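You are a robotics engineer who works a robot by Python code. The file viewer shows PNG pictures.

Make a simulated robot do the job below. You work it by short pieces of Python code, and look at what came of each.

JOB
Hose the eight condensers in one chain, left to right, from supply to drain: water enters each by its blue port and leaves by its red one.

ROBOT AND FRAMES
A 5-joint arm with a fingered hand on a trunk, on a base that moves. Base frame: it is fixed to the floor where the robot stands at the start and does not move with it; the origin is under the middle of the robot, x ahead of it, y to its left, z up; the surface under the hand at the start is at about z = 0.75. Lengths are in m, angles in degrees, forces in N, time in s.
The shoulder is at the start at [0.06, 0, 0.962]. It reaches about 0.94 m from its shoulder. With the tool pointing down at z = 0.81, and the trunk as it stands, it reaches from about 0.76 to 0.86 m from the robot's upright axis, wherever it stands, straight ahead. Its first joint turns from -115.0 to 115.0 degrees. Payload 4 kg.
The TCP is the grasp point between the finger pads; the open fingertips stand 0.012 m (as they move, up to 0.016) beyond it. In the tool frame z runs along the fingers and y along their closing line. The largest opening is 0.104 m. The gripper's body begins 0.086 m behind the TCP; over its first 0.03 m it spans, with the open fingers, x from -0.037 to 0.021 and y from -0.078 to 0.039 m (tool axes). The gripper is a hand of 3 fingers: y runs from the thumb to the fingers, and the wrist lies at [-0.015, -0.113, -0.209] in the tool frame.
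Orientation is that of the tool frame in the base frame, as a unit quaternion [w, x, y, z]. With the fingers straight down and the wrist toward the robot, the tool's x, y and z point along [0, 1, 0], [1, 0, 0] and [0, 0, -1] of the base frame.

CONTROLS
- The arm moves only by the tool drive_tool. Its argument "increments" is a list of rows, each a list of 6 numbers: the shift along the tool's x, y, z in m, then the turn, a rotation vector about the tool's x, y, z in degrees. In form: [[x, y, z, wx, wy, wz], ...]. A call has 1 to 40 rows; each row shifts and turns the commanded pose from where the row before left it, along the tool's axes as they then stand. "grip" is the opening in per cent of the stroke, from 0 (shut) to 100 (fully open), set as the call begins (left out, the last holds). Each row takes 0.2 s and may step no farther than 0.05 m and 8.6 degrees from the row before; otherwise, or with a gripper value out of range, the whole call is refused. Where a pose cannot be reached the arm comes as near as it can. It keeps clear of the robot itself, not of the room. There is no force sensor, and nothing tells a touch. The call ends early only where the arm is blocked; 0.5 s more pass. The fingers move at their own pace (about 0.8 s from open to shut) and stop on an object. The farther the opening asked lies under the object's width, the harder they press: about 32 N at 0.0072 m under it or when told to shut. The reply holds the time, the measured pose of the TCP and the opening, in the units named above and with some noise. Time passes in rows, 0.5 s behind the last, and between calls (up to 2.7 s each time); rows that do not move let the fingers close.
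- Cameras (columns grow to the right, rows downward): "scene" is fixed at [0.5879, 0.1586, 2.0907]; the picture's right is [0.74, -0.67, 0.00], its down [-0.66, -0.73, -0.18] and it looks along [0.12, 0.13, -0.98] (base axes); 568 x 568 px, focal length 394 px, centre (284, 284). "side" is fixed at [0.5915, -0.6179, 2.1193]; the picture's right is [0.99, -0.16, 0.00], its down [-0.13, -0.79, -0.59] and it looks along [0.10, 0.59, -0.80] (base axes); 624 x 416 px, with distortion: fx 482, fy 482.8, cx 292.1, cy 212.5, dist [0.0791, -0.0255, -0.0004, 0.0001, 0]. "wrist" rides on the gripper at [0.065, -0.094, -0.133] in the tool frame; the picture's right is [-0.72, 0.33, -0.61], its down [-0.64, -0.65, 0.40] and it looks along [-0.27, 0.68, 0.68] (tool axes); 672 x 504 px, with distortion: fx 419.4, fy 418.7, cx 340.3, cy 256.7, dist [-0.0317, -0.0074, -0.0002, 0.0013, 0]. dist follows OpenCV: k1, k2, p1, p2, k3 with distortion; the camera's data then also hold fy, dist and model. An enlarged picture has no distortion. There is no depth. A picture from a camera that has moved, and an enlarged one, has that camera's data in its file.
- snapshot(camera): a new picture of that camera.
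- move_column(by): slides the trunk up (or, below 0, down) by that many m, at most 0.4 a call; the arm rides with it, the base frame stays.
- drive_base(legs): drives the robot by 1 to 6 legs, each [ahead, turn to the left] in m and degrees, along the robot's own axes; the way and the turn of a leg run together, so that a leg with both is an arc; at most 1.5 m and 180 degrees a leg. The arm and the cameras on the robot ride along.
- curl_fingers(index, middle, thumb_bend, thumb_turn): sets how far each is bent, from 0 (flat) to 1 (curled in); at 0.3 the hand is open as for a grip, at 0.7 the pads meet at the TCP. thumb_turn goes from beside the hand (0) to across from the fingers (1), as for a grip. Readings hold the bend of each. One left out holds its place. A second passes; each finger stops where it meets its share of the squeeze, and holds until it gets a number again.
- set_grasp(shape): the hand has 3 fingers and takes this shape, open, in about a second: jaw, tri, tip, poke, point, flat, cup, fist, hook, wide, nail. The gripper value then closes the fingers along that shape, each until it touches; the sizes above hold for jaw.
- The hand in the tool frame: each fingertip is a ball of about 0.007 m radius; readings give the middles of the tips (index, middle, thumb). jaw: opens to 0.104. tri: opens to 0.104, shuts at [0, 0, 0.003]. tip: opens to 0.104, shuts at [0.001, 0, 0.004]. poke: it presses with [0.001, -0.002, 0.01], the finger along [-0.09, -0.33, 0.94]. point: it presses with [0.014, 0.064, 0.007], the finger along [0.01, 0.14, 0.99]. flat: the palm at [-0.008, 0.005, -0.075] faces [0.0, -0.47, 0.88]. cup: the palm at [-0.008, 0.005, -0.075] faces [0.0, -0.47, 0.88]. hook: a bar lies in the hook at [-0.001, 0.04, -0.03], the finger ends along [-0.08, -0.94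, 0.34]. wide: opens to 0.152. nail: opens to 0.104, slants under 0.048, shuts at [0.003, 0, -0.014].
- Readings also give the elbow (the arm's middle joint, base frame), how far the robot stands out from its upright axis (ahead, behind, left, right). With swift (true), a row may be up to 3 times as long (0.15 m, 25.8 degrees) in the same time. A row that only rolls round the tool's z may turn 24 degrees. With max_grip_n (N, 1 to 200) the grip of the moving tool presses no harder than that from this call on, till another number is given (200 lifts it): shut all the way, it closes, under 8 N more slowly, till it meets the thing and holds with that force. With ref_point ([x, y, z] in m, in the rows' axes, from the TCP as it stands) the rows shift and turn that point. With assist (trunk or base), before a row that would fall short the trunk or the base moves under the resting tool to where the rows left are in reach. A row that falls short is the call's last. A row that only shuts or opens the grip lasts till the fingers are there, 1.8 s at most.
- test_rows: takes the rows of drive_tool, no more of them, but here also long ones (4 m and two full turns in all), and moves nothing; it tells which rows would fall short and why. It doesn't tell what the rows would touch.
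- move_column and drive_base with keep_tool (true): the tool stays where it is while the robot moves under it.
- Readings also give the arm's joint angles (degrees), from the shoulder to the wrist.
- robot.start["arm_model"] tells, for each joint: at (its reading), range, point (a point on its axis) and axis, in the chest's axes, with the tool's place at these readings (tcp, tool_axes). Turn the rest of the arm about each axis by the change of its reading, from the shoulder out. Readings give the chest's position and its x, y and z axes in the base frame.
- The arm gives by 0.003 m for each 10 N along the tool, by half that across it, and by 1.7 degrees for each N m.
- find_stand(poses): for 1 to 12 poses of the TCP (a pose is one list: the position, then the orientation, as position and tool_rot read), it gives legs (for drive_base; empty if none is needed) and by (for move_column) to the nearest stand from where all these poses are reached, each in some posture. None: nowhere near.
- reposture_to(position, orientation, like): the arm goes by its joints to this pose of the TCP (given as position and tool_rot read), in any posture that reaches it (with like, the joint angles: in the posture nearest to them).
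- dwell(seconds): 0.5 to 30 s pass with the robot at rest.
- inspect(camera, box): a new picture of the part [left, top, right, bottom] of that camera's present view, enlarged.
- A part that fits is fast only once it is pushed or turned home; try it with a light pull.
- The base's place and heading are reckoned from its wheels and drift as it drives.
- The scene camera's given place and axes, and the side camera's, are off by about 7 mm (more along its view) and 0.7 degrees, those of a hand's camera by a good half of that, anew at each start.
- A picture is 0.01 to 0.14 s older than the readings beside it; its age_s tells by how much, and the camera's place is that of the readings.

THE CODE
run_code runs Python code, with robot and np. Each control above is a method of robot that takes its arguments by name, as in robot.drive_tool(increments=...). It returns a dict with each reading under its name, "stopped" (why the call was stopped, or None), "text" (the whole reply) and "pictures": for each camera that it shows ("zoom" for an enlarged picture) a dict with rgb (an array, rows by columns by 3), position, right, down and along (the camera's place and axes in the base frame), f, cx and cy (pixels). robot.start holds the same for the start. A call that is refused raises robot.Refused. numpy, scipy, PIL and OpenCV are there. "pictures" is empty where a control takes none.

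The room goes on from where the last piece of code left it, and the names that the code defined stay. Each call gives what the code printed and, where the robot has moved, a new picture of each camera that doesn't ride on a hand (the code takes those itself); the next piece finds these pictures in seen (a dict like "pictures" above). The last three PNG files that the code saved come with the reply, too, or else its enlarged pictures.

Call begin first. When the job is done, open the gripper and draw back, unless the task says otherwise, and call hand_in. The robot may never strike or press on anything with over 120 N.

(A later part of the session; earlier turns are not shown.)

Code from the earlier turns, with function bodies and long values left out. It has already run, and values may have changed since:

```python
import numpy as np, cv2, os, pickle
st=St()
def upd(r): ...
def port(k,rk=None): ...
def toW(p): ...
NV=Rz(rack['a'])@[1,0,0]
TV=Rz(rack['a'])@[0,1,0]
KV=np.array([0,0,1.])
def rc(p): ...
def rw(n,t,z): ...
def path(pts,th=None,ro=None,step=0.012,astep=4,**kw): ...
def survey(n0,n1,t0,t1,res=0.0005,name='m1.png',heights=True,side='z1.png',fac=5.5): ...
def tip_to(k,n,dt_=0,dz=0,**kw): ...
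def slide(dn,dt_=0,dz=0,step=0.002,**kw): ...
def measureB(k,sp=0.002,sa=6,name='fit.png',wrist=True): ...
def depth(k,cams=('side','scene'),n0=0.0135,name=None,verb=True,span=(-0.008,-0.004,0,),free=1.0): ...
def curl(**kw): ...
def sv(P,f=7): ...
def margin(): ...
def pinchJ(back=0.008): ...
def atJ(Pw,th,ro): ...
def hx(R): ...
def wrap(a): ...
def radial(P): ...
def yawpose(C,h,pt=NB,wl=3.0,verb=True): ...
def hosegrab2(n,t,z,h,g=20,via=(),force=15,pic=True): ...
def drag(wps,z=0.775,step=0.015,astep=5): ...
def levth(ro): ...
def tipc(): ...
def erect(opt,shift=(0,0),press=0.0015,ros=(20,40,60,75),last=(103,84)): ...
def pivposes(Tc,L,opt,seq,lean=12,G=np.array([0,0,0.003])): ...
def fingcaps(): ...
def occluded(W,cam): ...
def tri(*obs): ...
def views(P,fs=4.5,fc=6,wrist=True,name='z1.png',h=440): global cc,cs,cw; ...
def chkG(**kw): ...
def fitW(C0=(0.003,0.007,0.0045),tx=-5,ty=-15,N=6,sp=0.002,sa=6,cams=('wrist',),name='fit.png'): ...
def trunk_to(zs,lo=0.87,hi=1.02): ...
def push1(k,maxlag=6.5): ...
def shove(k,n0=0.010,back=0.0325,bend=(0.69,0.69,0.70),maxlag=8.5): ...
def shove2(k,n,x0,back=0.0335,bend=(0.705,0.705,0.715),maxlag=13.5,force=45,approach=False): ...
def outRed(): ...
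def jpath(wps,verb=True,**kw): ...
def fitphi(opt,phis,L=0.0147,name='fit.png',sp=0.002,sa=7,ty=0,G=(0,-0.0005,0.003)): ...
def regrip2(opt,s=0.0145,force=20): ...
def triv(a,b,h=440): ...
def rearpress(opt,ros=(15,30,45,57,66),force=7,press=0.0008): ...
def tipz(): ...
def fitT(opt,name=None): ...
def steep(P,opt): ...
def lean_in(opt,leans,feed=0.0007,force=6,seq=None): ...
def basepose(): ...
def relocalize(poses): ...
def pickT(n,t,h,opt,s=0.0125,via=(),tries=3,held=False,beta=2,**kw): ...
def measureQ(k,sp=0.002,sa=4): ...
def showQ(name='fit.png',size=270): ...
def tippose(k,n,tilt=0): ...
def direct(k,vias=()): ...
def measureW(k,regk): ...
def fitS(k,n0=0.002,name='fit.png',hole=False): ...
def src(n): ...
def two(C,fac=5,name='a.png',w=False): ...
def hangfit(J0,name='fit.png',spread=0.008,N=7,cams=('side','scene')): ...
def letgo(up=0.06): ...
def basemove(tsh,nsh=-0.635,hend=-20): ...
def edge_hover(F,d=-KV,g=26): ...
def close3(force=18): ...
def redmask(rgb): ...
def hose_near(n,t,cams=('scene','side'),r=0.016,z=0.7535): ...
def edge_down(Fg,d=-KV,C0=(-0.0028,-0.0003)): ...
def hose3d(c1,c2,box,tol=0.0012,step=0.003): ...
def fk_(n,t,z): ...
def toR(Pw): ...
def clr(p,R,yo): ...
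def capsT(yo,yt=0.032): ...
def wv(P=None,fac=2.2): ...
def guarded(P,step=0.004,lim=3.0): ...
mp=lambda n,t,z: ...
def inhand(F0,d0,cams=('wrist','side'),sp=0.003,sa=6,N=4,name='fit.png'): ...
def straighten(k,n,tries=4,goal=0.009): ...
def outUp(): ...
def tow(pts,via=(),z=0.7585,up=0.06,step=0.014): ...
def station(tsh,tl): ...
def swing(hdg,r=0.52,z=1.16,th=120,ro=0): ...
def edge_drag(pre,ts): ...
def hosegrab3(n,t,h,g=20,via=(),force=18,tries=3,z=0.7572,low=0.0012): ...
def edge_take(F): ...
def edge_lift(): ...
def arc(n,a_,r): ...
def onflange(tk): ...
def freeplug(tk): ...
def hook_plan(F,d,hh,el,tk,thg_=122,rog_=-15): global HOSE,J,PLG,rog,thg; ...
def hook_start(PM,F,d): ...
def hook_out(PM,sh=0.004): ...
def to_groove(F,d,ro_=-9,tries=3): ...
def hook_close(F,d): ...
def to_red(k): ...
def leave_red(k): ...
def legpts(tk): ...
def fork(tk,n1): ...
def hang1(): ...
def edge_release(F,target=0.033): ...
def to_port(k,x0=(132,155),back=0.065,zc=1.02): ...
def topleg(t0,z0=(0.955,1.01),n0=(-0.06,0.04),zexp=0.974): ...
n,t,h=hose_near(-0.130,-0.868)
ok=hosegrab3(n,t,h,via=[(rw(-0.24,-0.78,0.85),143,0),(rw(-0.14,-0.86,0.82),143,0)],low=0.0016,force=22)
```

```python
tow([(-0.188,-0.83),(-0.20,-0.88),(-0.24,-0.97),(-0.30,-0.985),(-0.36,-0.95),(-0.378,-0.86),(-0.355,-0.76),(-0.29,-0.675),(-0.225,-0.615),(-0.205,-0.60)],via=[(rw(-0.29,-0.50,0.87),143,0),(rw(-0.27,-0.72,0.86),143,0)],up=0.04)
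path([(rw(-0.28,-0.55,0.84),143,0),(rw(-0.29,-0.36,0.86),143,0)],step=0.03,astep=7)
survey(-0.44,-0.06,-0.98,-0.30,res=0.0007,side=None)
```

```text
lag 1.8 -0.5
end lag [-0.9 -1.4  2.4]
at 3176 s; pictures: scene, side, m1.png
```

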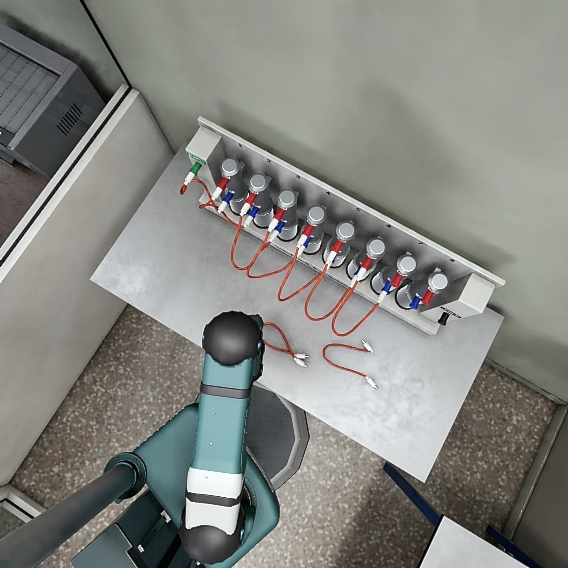

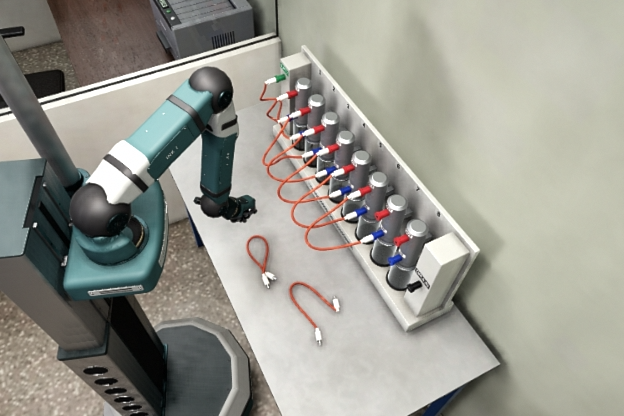

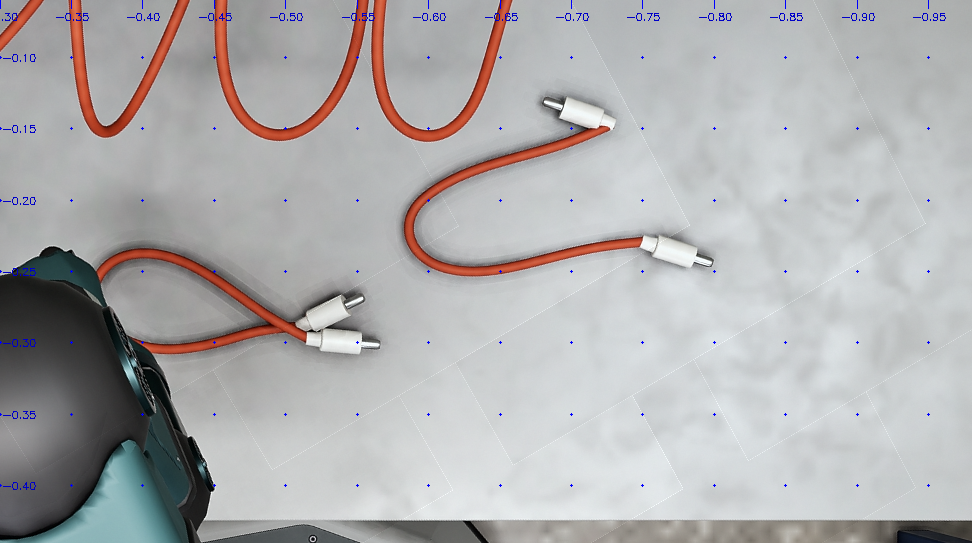

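```python
tow([(-0.208,-0.733),(-0.235,-0.733),(-0.265,-0.730)],via=[(rw(-0.28,-0.55,0.85),143,0)],up=0.04)
path([(rw(-0.28,-0.50,0.85),143,0)],step=0.03,astep=7)
survey(-0.36,-0.10,-0.86,-0.55,res=0.0005,side=None)
```

```text
lag -0.2 -0.39999999999999997
end lag [-1.6 -1.3 -0.3]
at 3187 s; pictures: scene, side, m1.png
```

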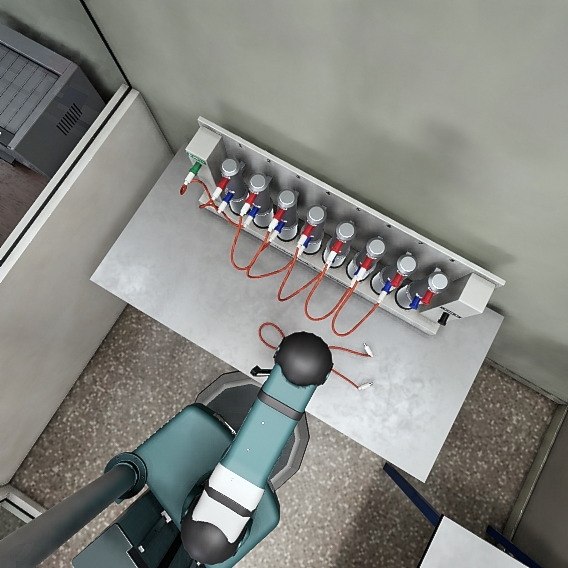

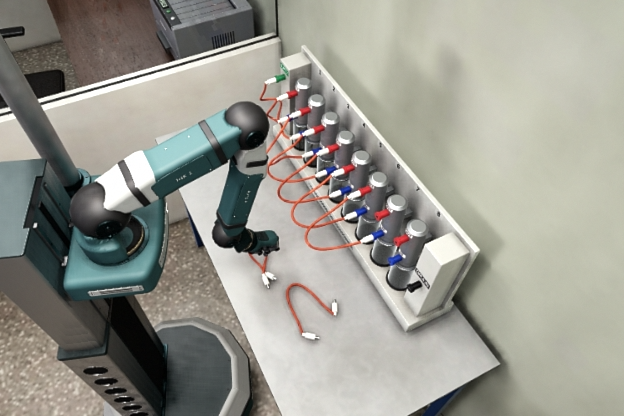

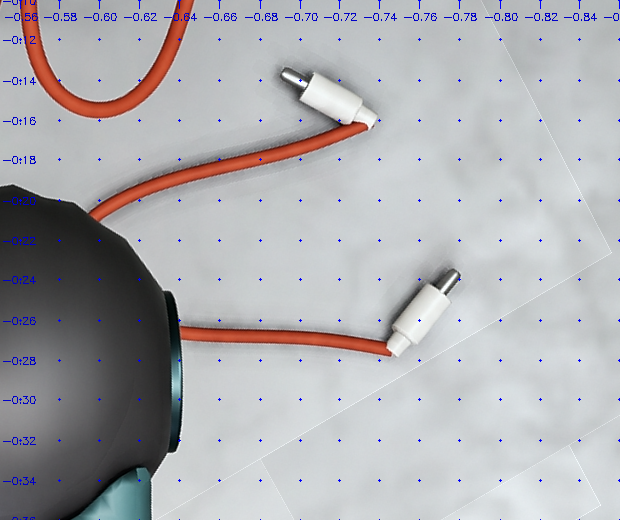

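```python
n,t,h=hose_near(-0.268,-0.686)
ok=hosegrab3(n,t,h,via=[(rw(-0.27,-0.64,0.83),143,0)],low=0.0016);print(ok)
if ok:
    drag([(n,t,h),(-0.295,-0.745,76),(-0.33,-0.79,62),(-0.365,-0.778,54),(-0.40,-0.762,46),(-0.436,-0.760,39)],z=0.764,step=0.014)
    drag([(-0.399,-0.782,40)],z=0.760,step=0.008);upd(robot.dwell(seconds=4));F,d=hang1()
```

```text
scene [-0.2681 -0.686 ] h 88 rel 22 width 6.5 len 31.8
   side [-0.2681 -0.686 ] h 88 rel 22 width 6.9 len 31.7
rel 22 th 140 ro -28 x el -18 y el -0 hx 88 [  5.  87. 109. -57.] True (0.0045, 'hand[6, -32, -14]', 'table')
lag 0.2 [0.8 0.6 1.5]
width 16.3
True
score 95 F [-0.4555 -0.8098  0.7305] J [-0.4556 -0.8099  0.768 ] (np.float64(20.8), np.float64(-89.8))
[-0.4547 -0.8059  0.7175]
at 3208 s; pictures: scene, side, w.png, fit.png, a.png
```

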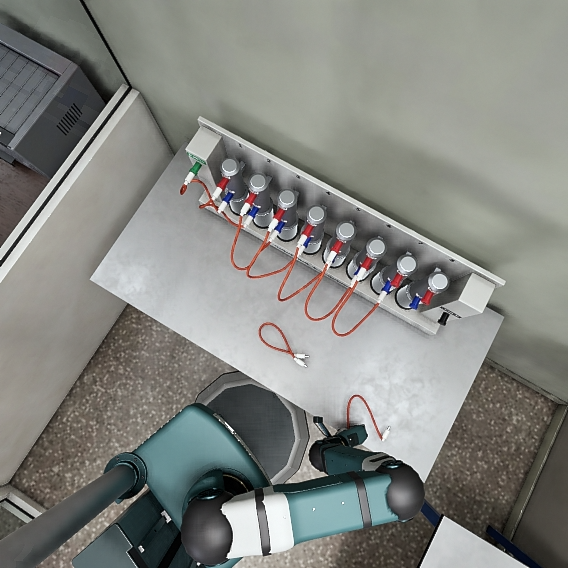

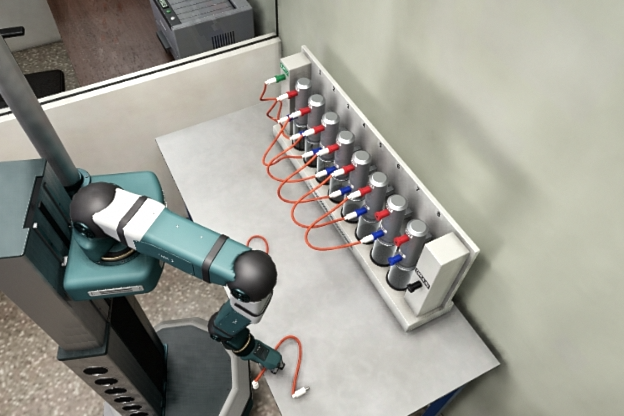

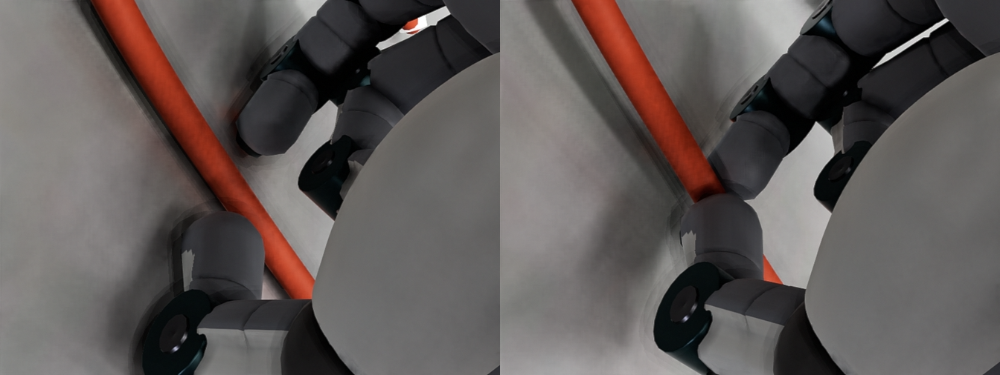

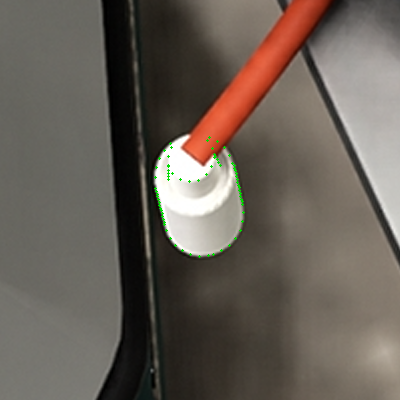

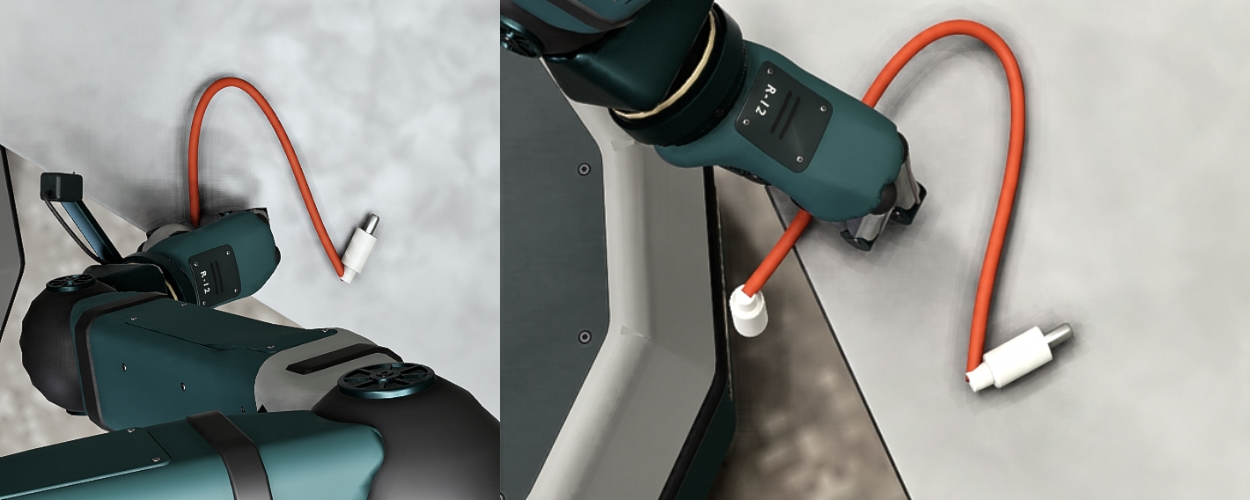

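```python
F,d=edge_release(F);ov=-0.424-rc(F)[0];print(ov)
if st.sw>100 and 0.027<ov<0.037:
    path([(rw(-0.42,rc(F)[1]+0.03,0.83),143,0)],step=0.03,astep=7);edge_take(F)
```

```text
score 102 F [-0.4516 -0.8147  0.719 ] J [-0.4515 -0.8147  0.7565] (np.float64(178.3), np.float64(-89.8))
0.02763510127512181
wrist score 78 diff [-0.5  0.9  0.4] depth -0.8 (np.float64(96.1), np.float64(-89.9))
shift [-0.6  0.7] [[6.6, 20.8, 4.1], [-11.7, 20.0, 4.4], [0.5, -22.3, 2.4]]
lag [-1.   1.   2.6] [-1.1  0.7  2.9] [-2.5  1.3  2.6]
  t 3226.2 score 47 C [-0.9  1.3  6.9] tilt x 0.7 y -0.9 tips [[6.2, 18.4, 3.2], [-10.9, 18.9, 4.3], [-0.7, -20.0, 3.2]] gap 0.0245
recentred [1.9121 1.5738 0.    ] [-4.3  0.8  3.4]
   curl {'index': 0.66, 'middle': 0.66} [0.64, 0.66, 0.61, 1.0] [[5.2, 16.4, 3.6], [-10.2, 13.7, 4.8], [-0.7, -20.0, 3.2]] gap 0.0214 None
   curl {'thumb_bend': 0.73} [0.61, 0.63, 0.72, 1.0] [[5.3, 17.7, 5.5], [-12.4, 15.1, 4.9], [2.3, -4.1, 2.0]] gap 0.0074 None
score 26 C [-4.8  4.5  2.4] tilt x 2.5 y -9.1 tip [-0.4508 -0.8148  0.7065] [[5.3, 17.7, 5.5], [-12.4, 15.1, 4.9], [2.3, -4.1, 2.0]]
   inside 8.2 mm, to index 16.8 middle 13.2 thumb 11.1, middle ahead -0.9, pinch behind face 14.7
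[-4.2  1.4  3.7]
at 3229 s; pictures: scene, side, a.png, fit2.png, fit.png
```

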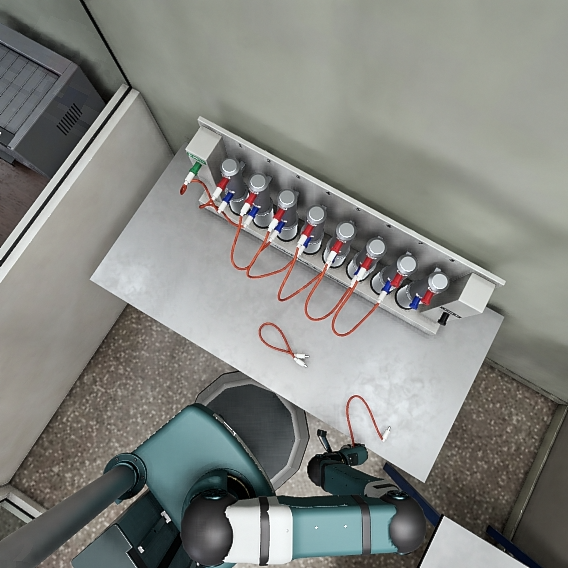

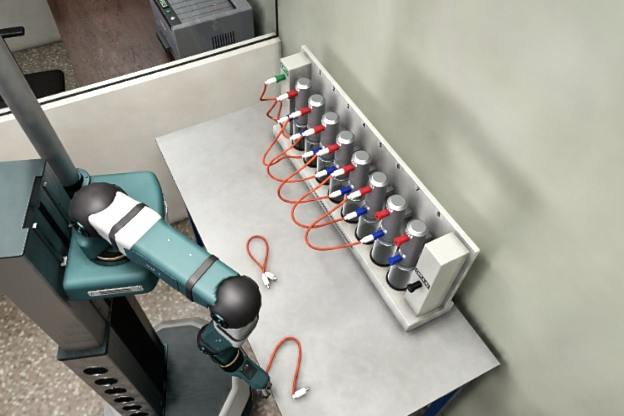

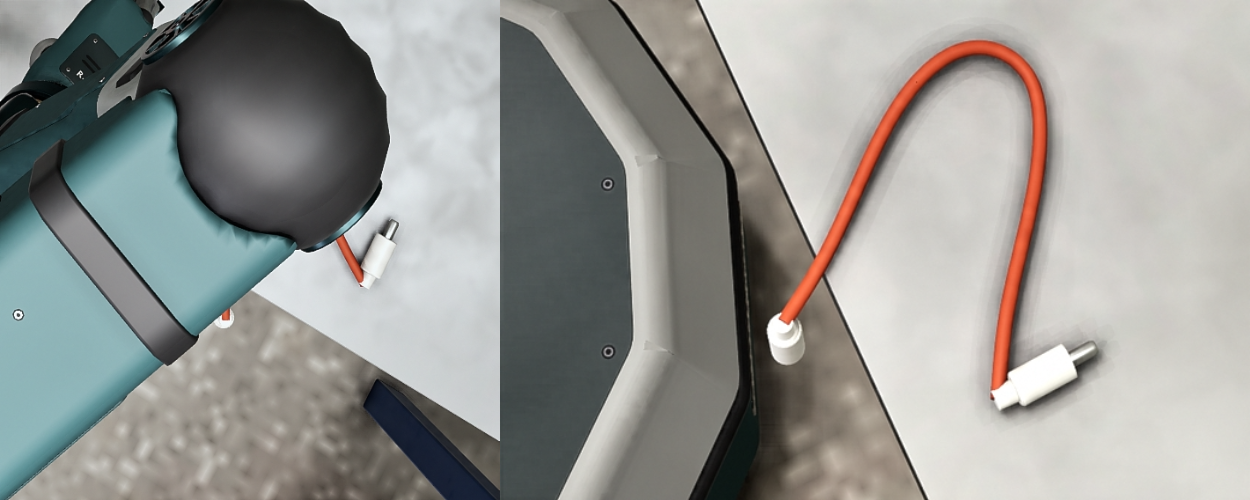

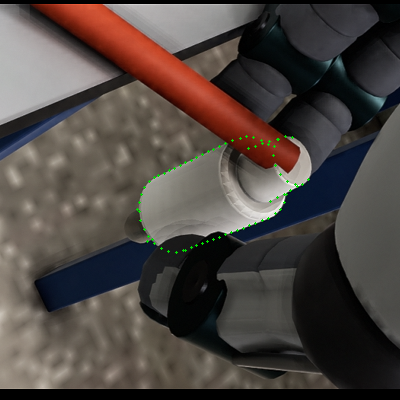

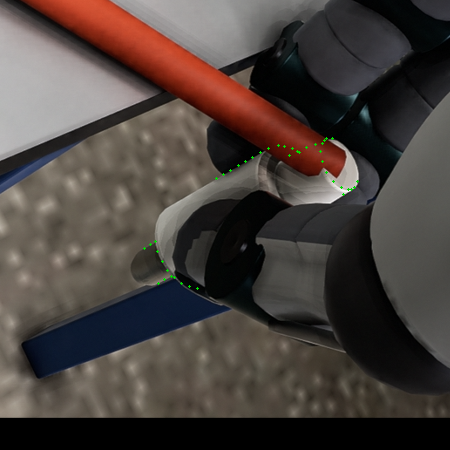

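```python
slide(-0.004,0,0,step=0.004);edge_lift();k='b8';to_port(k,back=0.075);measureB(k,name='fit2.png');print(margin())
two(port(k)-0.07*NV-0.04*TV-0.07*KV,4)
```

```text
[[5.7, 19.5, 4.3], [-11.8, 19.3, 6.0], [-0.6, -3.6, 0.9]]
score 54 C [-3.2  9.4  3.1] tilt x 7.2 y -12.8 tip [-0.3914 -0.7849  0.8144] [[5.7, 19.5, 4.3], [-11.8, 19.3, 6.0], [-0.6, -3.6, 0.9]]
   inside 5.9 mm, to index 13.5 middle 13.4 thumb 13.4, middle ahead -1.0, pinch behind face 15.5
port pose 136 140 [  3.  60.   0. 115.   0. -40. 140.] True
(0.1008, 'hand[-8, -30, -14]', 'b7') [[5.8, 21.9, 4.4], [-10.6, 19.7, 6.8], [-0.5, -1.6, 1.0]]
t 3248.0 score 79/122 tip (n,t,z) [-68.5  -3.6  -2.5] rear (t,z) [-3.5 -4.8] dir [-0.2  2.6] | hand C [-0.7 12.2 10.3] beta 72.6 psi -15.0 gap 0.0089
inside 5.3 mm, to index 10.9 middle 10.9 thumb 15.8, middle ahead -0.5, pinch behind face 21.4
at 3248 s; pictures: scene, side, fit2.png, a.png
```

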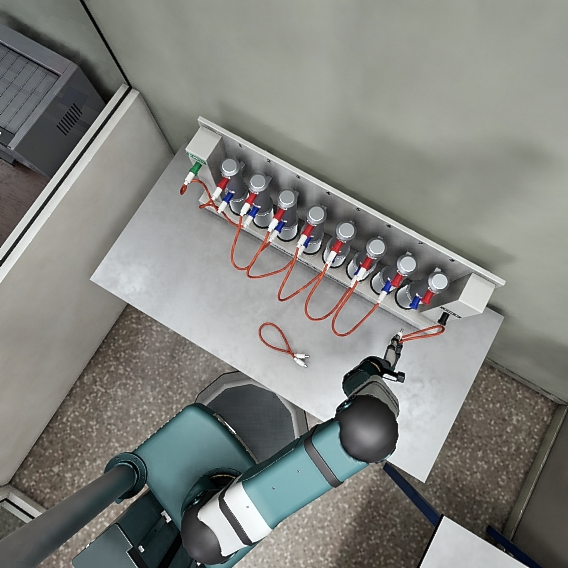

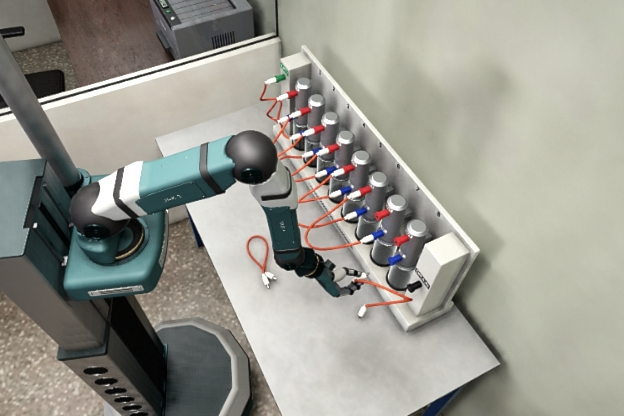

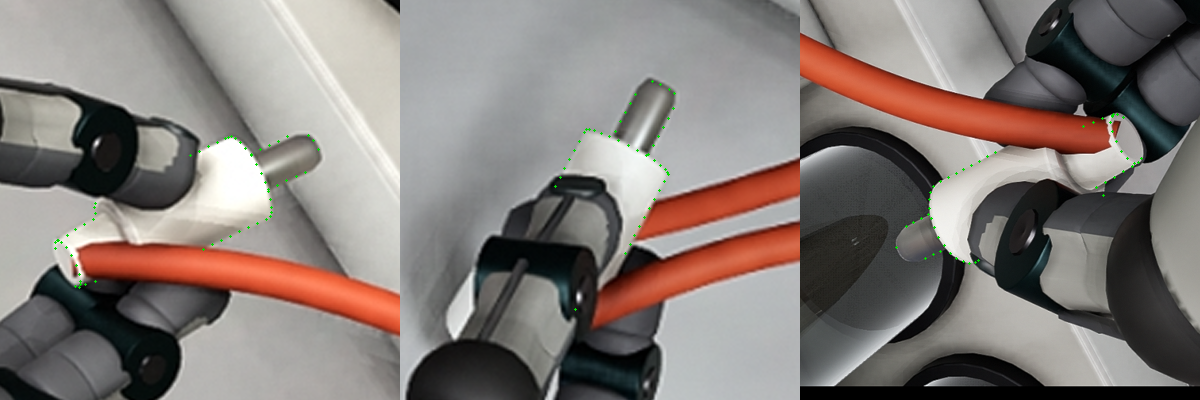

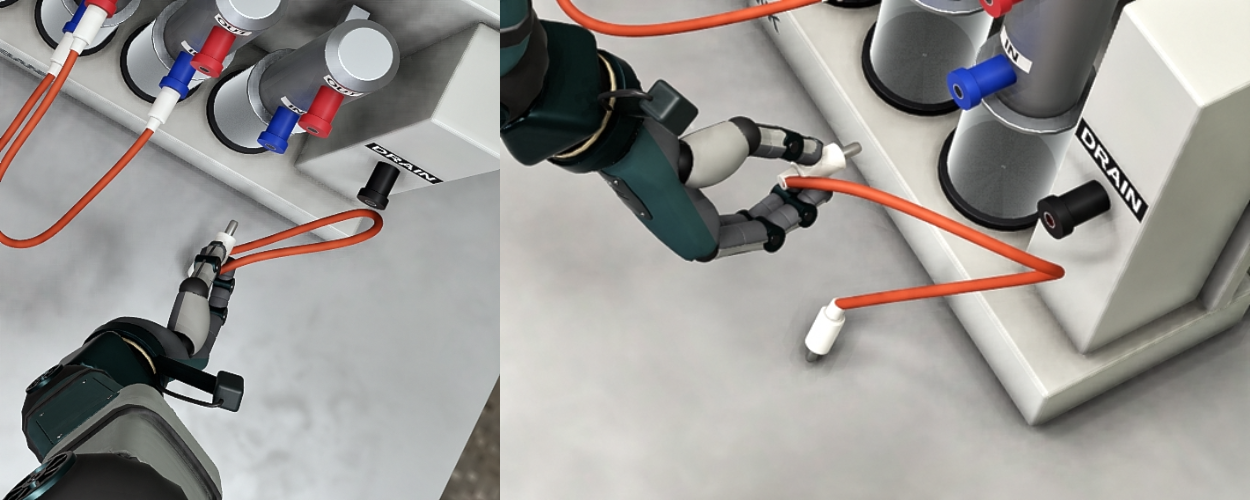

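```python
tip_to(k,-0.03,step=0.01);measureB(k,name=None);print(margin())
if st.sw>45:
    n=push1(k);print(n)
    if 0.002<n<0.0085: n=straighten(k,n,tries=3)
    print(n,(st.tips*1e3).round(1).tolist())
two(port(k)-0.03*NV-0.04*TV-0.05*KV,4.5)
```

```text
t 3249.3 score 79/134 tip (n,t,z) [-29.3  -0.5  -0.9] rear (t,z) [-0.5  1.3] dir [ 0.  -2.4] | hand C [-0.1 12.  10.9] beta 75.0 psi -12.9 gap 0.009
inside 4.5 mm, to index 10.7 middle 11.7 thumb 15.5, middle ahead 0.1, pinch behind face 22.3
t 3251.7 score 67/118 tip (n,t,z) [-3.7 -0.2 -1.3] rear (t,z) [ 1.2 -2.7] dir [-1.6  1.5] | hand C [-1.4 13.5 11.8] beta 73.3 psi -13.6 gap 0.009
t 3256.0 score 77/125 tip (n,t,z) [3.6 0.  0.3] rear (t,z) [ 1.8 -1.2] dir [-2.   1.7] | hand C [-1.7 13.5  9.9] beta 72.9 psi -13.4 gap 0.0089
   lag [ 0.4 -0.2 -2.7] [-0.4 -0.5  0.3]
   8.1 [-0.6 -0.5 -2.7]   8.7 [-1.6  0.2 -3.1]
  depth b8 score 69 tip (n,t,z) [ 8.7 -0.2 -0.1] rear (t,z) [ 1.9 -2.2] dir [-2.3  2.4] lag [-1.6  0.2 -3.1] [-0.6 -0.5  0.1]
0.008698100709960216
0.008698100709960216 [[5.8, 21.9, 4.4], [-11.1, 21.5, 7.0], [-1.1, -0.2, 0.1]]
at 3259 s; pictures: scene, side, fit.png, a.png
```

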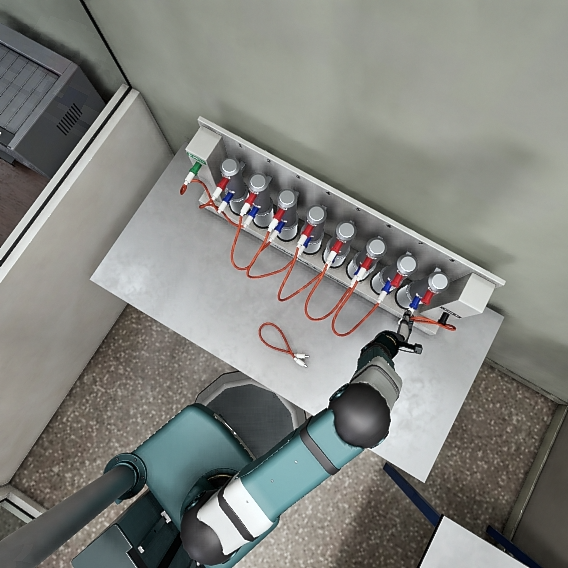

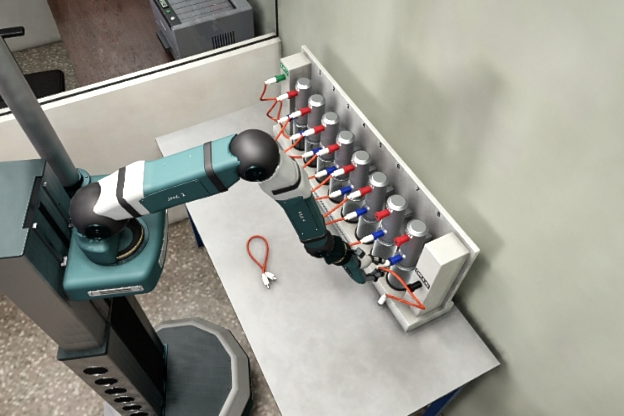

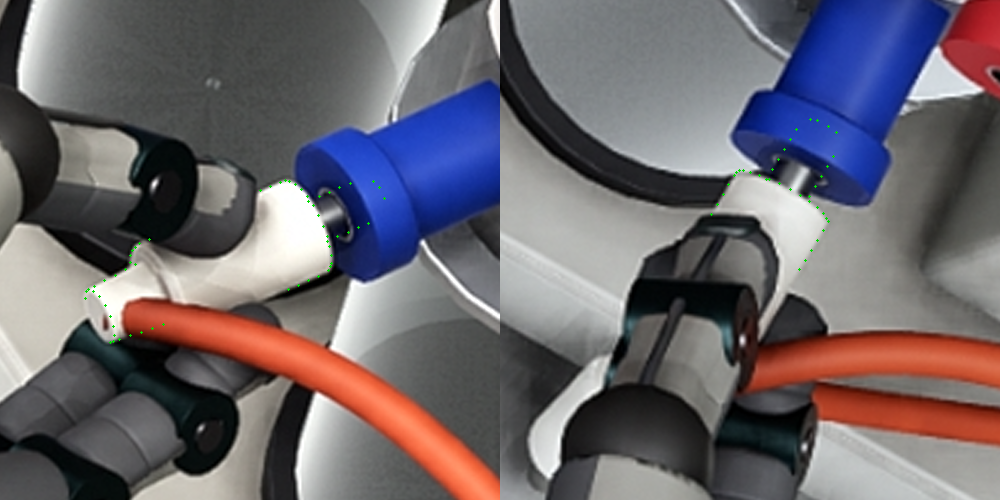

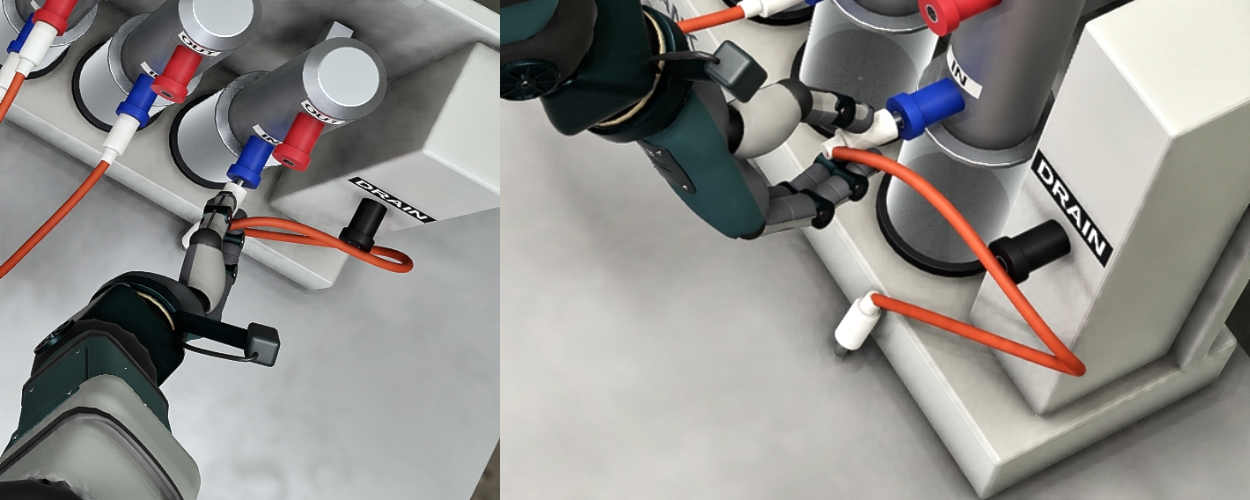

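```python
curl(index=.59,middle=.59,thumb_bend=.59);n=depth(k,n0=n,span=(0,))
n=shove2(k,n,(st.cth,st.cro));print(n);tk=rc(port(k))[1]
views(rw(-0.02,tk-0.05,0.88))
```

```text
curl {'index': 0.59, 'middle': 0.59, 'thumb_bend': 0.59} [0.58, 0.59, 0.58, 1.0] [[4.7, 21.0, 5.9], [-11.0, 21.3, 4.3], [-4.6, -22.8, 2.1]] gap 0.0298 None
  depth b8 score 82 tip (n,t,z) [ 9.  -0.4 -0.1] rear (t,z) [2.7 0.4] dir [-3.4 -0.6] lag [ 1.9 -0.9 -3.9] [-0.4 -0.5  0.1]
   curl {'index': 0.705, 'middle': 0.705, 'thumb_bend': 0.715} [0.68, 0.69, 0.69, 1.0] [[7.2, 9.3, 4.0], [-10.6, 8.3, 5.3], [-0.6, -8.4, 3.3]] gap 0.0043 None
   lag [ 1.3 -0.2 -2.6] [-0.   1.5 -2.5]
   9.0 [-3.1  0.2 -0.7]   9.6 [-4.2  0.5 -1.7]   10.1 [-5.8  0.7 -2.2]   10.6 [-6.4 -0.1 -1.4]   14.0 [-4.5  0.2 -1.6]   14.2 [-6.3  0.1 -1.5][[7.4, 7.5, 4.7], [-11.0, 6.6, 4.8], [-0.6, -9.0, 2.0]]
   curl {'index': 0.56, 'middle': 0.56, 'thumb_bend': 0.56} [0.55, 0.56, 0.56, 1.0] [[5.8, 26.3, 4.0], [-11.5, 24.3, 4.0], [-3.4, -25.3, 2.6]] gap 0.0381 None
  depth b8 score 122 tip (n,t,z) [14.3 -0.1 -0.1] rear (t,z) [-1.1 -1.1] dir [1.1 1. ] lag [ 1.8 -0.7  0.3] [-0.5 -0.2 -0.1]
0.014271367065572419
at 3275 s; pictures: scene, side, fit2.png, fit.png, z1.png
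```

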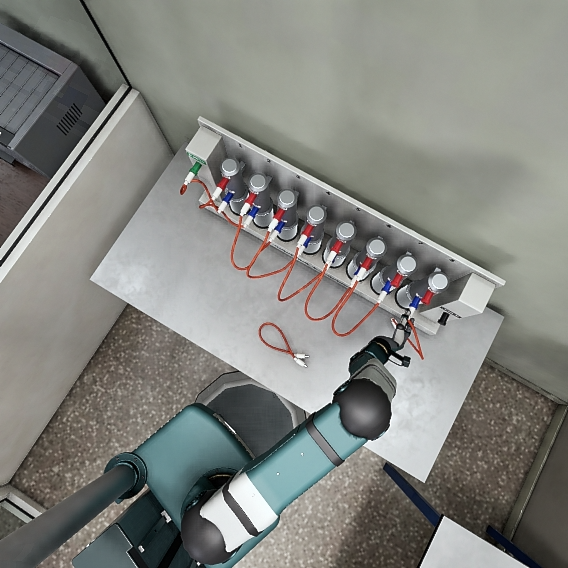

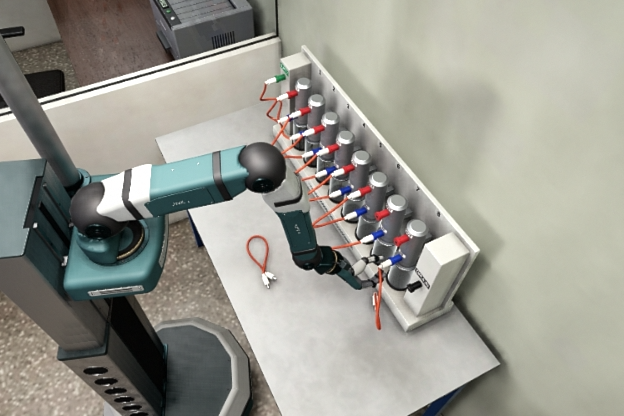

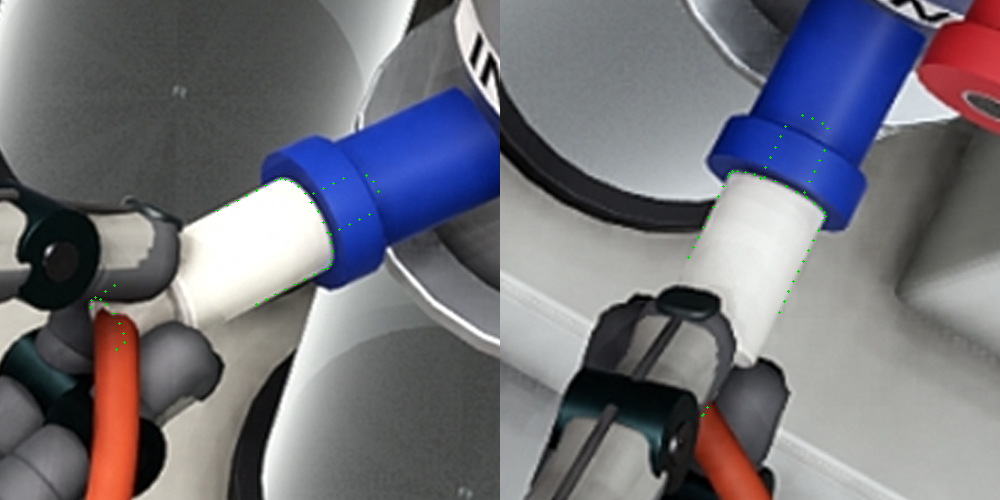

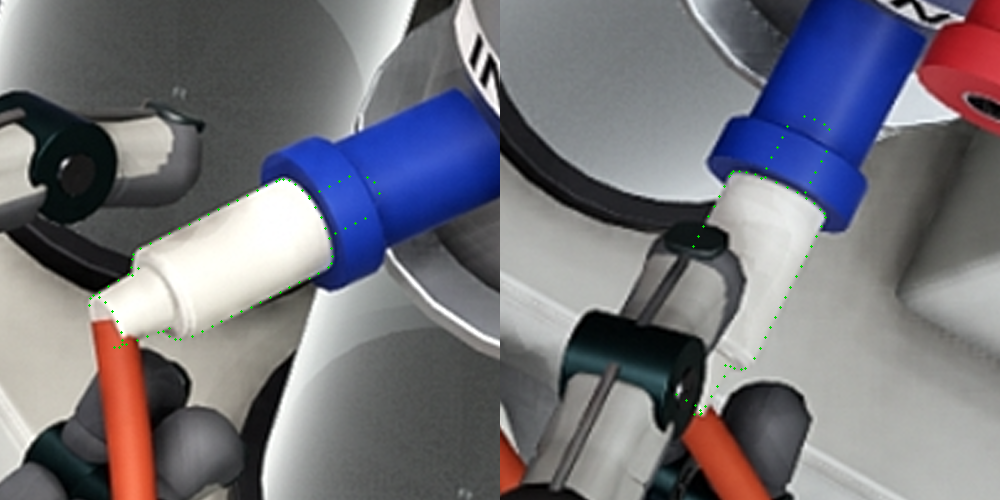

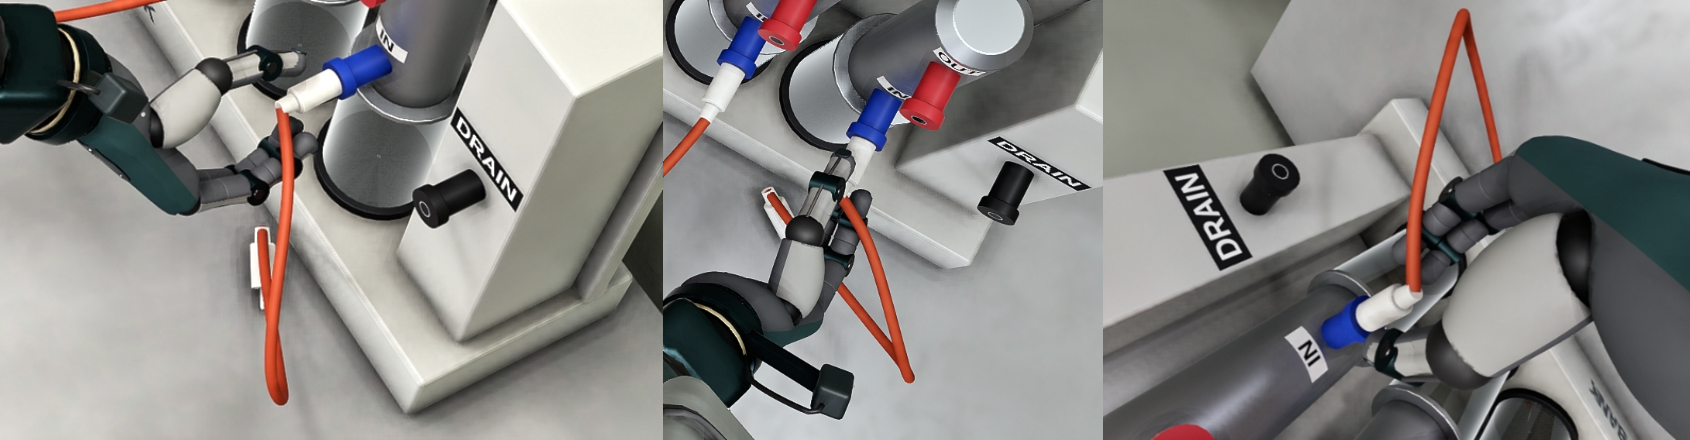

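```python
Gf=np.array([0.012,0.036,-0.012]);th,ro=120,163
m0=st.margin;st.margin=-0.02
try:
    p0=toW(st.cp);path([p0-0.012*NV+0.012*TV-0.004*KV],step=0.006,grip=90,max_grip_n=15)
    path([(fk_(-0.045,tk+0.022,0.895),th,ro)],step=0.008,astep=3)
finally: st.margin=m0
upd(robot.dwell(seconds=1.5))
views(rw(-0.06,tk-0.03,0.84),fs=5,fc=6,wrist=True);legpts(tk)
```

```text
0.03 39 [-0.0477 -0.7506  0.9272] [0.0038 0.0025 0.0032]
0.05 34 [-0.0598 -0.7602  0.9135] [0.0037 0.002  0.0033]
0.07 40 [-0.0713 -0.7687  0.8993] [0.004  0.0019 0.0036]
0.09 53 [-0.0832 -0.7769  0.8851] [0.005  0.0019 0.0042]
at 3279 s; pictures: scene, side, z1.png
```

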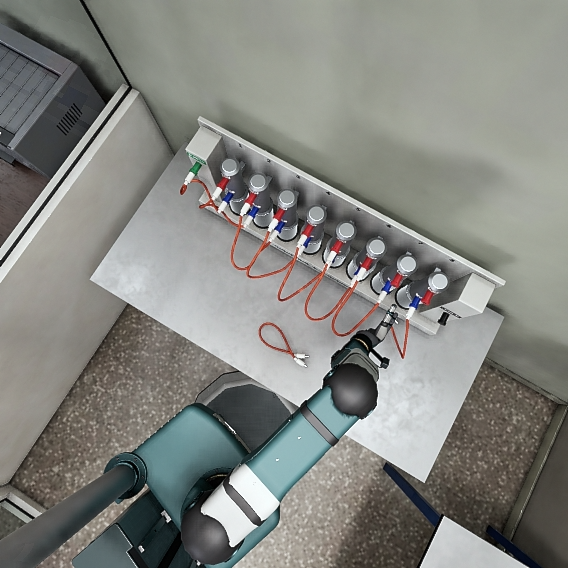

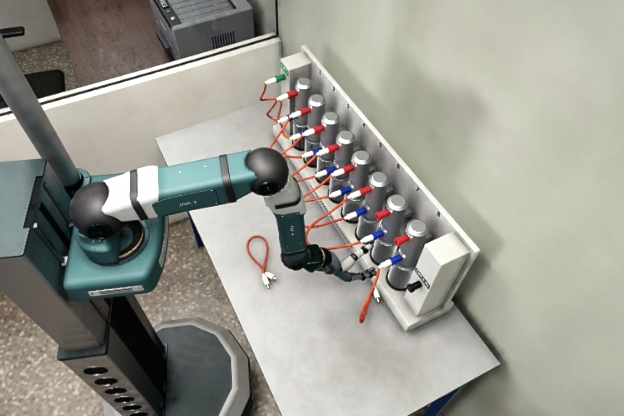

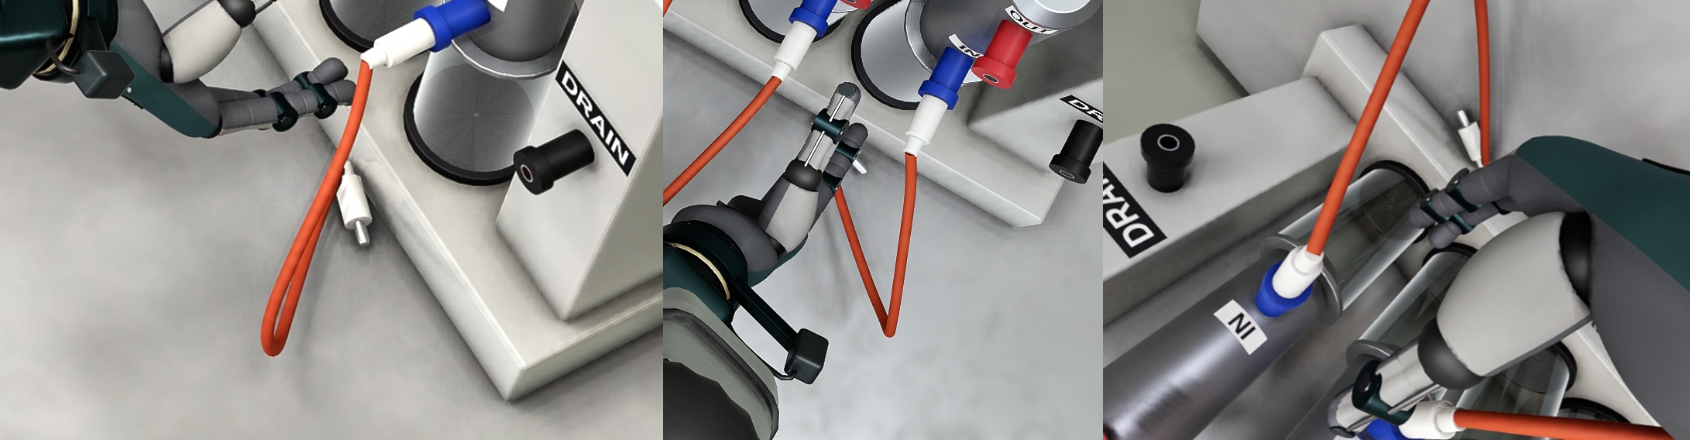

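```python
q=fork(tk,-0.064)
st.occ=False;F,d=hangfit(rw(-0.03,tk-0.07,0.81),spread=0.016,N=14)
```

```text
cluster 704 [-0.0415 -0.8278  0.9825] [0.0049 0.0008 0.0142]
score 99 F [-0.0336 -0.8068  0.7827] J [-0.0332 -0.8069  0.8202] (np.float64(176.8), np.float64(-89.4))
at 3287 s; pictures: scene, side, z1.png, fit.png
```

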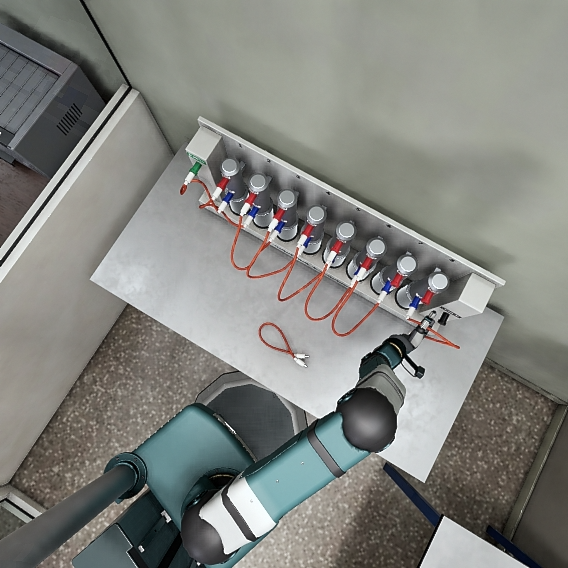

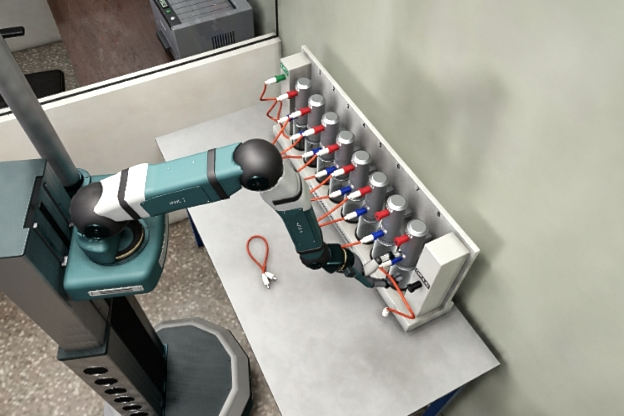

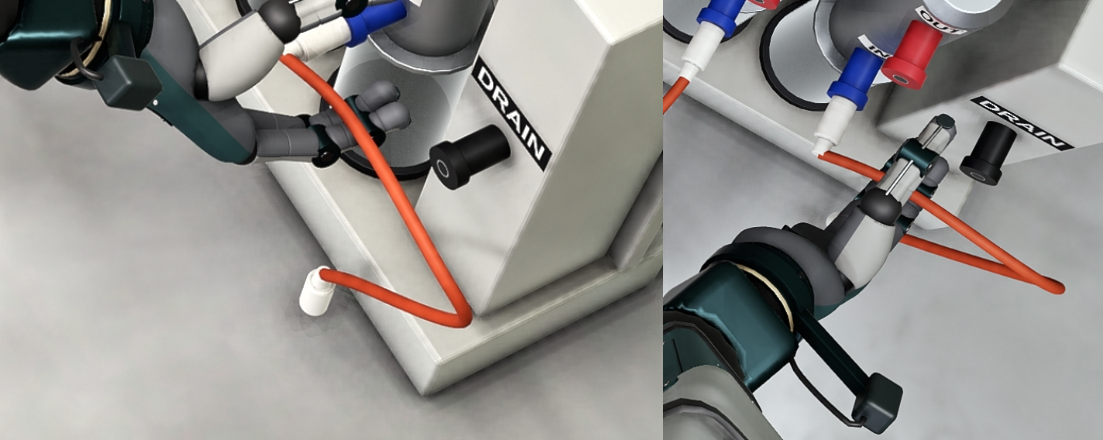

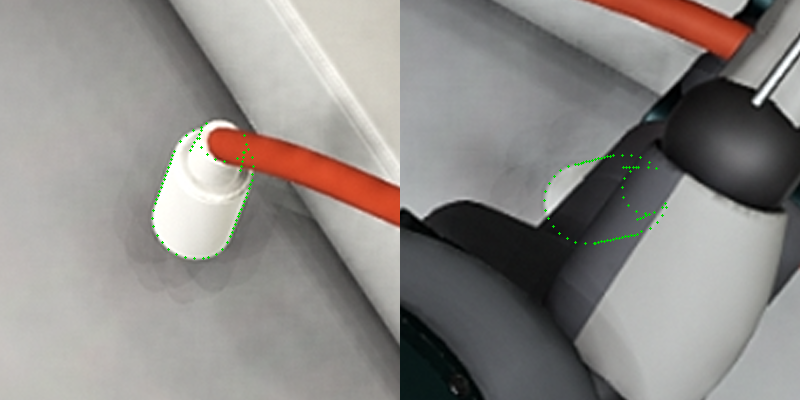

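```python
from scipy.optimize import minimize
Ls=0.36;Nn=36;ds=Ls/Nn;sm=(np.arange(1,Nn))*ds
def kap0(turn=198,w=0.033):
    g=np.exp(-0.5*np.abs((sm-Ls/2)/w)**2.4);return -np.radians(turn)*g/g.sum()
def shape_(a): return np.vstack([[0,0],np.cumsum(ds*np.c_[np.cos(a),np.sin(a)],0)])
def hang(B,mh,sup=None,rs=0.0155,floor=None,a0=None):
    k0=kap0()
    if a0 is None: a0=0.3+np.r_[0,np.cumsum(k0*0.8)]
    def E(a):
        X=shape_(a);e=0.5*B/ds*np.sum((np.diff(a)-k0)**2)+X[-1,1]+mh*X[:,1].mean()
        if sup is not None:
            Y=np.vstack([X[:-1]+(X[1:]-X[:-1])*u for u in (0,.25,.5,.75)]);r=np.linalg.norm(Y-sup,axis=1);e+=200*np.sum(np.clip(rs-r,0,1)**2)
        return e
    r=minimize(E,a0,method='L-BFGS-B',options=dict(maxfun=200000,ftol=1e-13));return shape_(r.x),r.x
X=shape_(np.r_[0,np.cumsum(kap0())]);print('rest chord',np.linalg.norm(X[-1]).round(3))
for B in (0.002,0.003,0.0045):
  for mh in (0.5,1.2):
    X1,a1=hang(B,mh,np.array([0.101,0.0]));X0,a0_=hang(B,mh);X2,a2=hang(B,mh,np.array([0.101,-0.10]),a0=a1-0.55)
    print(B,mh,'blue sup',X1[-1].round(3),'el %.0f'%(np.degrees(a1[-1])+180),'xmax %.3f'%X1[:,0].max(),'| natural',X0[-1].round(3),'a0 %.0f el %.0f xmax %.3f'%(np.degrees(a0_[0]),np.degrees(a0_[-1])+180,X0[:,0].max()),'| red on drain',X2[-1].round(3),'a0 %.0f el %.0f xmax %.3f'%(np.degrees(a2[0]),np.degrees(a2[-1])+180,X2[:,0].max()))
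```

```text
rest chord 0.013
0.002 0.5 blue sup [ 0.12  -0.206] el 87 xmax 0.158 | natural [-0.006 -0.345] a0 -88 el 86 xmax 0.039 | red on drain [-0.006 -0.345] a0 -88 el 86 xmax 0.039
0.002 1.2 blue sup [ 0.118 -0.212] el 87 xmax 0.153 | natural [-0.009 -0.349] a0 -89 el 87 xmax 0.031 | red on drain [-0.009 -0.349] a0 -89 el 87 xmax 0.031
0.003 0.5 blue sup [ 0.116 -0.195] el 83 xmax 0.164 | natural [-0.008 -0.336] a0 -85 el 82 xmax 0.051 | red on drain [-0.009 -0.336] a0 -85 el 82 xmax 0.051
0.003 1.2 blue sup [ 0.114 -0.202] el 84 xmax 0.159 | natural [-0.013 -0.342] a0 -87 el 84 xmax 0.041 | red on drain [-0.013 -0.342] a0 -87 el 84 xmax 0.041
0.0045 0.5 blue sup [-0.012 -0.323] el 76 xmax 0.065 | natural [-0.012 -0.323] a0 -80 el 76 xmax 0.065 | red on drain [-0.012 -0.323] a0 -80 el 76 xmax 0.065
0.0045 1.2 blue sup [ 0.109 -0.19 ] el 80 xmax 0.165 | natural [-0.019 -0.331] a0 -84 el 78 xmax 0.053 | red on drain [-0.019 -0.331] a0 -84 el 78 xmax 0.053
at 3287 s; pictures: none, as the robot has not moved
```

```python
def hang(B,mh,sup=None,rs=0.0155,a0=None):
    k0=kap0()
    if a0 is None: a0=0.35+np.r_[0,np.cumsum(k0*0.8)]
    def E(a):
        X=shape_(a);e=0.5*B/ds*np.sum((np.diff(a)-k0)**2)+X[-1,1]+mh*X[:,1].mean()
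        if sup is not None:
            Y=np.vstack([X[:-1]+(X[1:]-X[:-1])*u for u in (0,.25,.5,.75)]);i=np.argmin(np.linalg.norm(Y-sup,axis=1));j=i%Nn;v=sup-X[j];sd=v[0]*np.sin(a[j])-v[1]*np.cos(a[j]);e+=2000*max(0,rs-sd)**2
        return e
    r=minimize(E,a0,method='L-BFGS-B',options=dict(maxfun=200000,ftol=1e-13));return shape_(r.x),r.x
for B in (0.008,0.011,0.015,0.02):
  for mh in (0.8,):
    X1,a1=hang(B,mh,np.array([0.101,0.0]));X0,a0_=hang(B,mh);X2,a2=hang(B,mh,np.array([0.101,-0.10]),a0=a1-0.55)
    print(B,mh,'blue sup',X1[-1].round(3),'el %.0f'%(np.degrees(a1[-1])+180),'xmax %.3f'%X1[:,0].max(),'| natural',X0[-1].round(3),'a0 %.0f el %.0f xmax %.3f'%(np.degrees(a0_[0]),np.degrees(a0_[-1])+180,X0[:,0].max()),'| red on drain',X2[-1].round(3),'a0 %.0f el %.0f xmax %.3f'%(np.degrees(a2[0]),np.degrees(a2[-1])+180,X2[:,0].max()))
```

```text
0.008 0.8 blue sup [ 0.095 -0.165] el 70 xmax 0.172 | natural [-0.025 -0.297] a0 -74 el 63 xmax 0.082 | red on drain [ 0.039 -0.267] a0 -49 el 66 xmax 0.132
0.011 0.8 blue sup [ 0.084 -0.153] el 63 xmax 0.173 | natural [-0.03  -0.273] a0 -67 el 53 xmax 0.095 | red on drain [ 0.018 -0.252] a0 -49 el 57 xmax 0.131
0.015 0.8 blue sup [ 0.072 -0.141] el 56 xmax 0.173 | natural [-0.035 -0.242] a0 -60 el 41 xmax 0.107 | red on drain [-0.004 -0.231] a0 -48 el 45 xmax 0.130
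0.02 0.8 blue sup [ 0.059 -0.129] el 49 xmax 0.173 | natural [-0.04  -0.208] a0 -53 el 29 xmax 0.117 | red on drain [-0.024 -0.205] a0 -47 el 32 xmax 0.128
at 3287 s; pictures: none, as the robot has not moved
```

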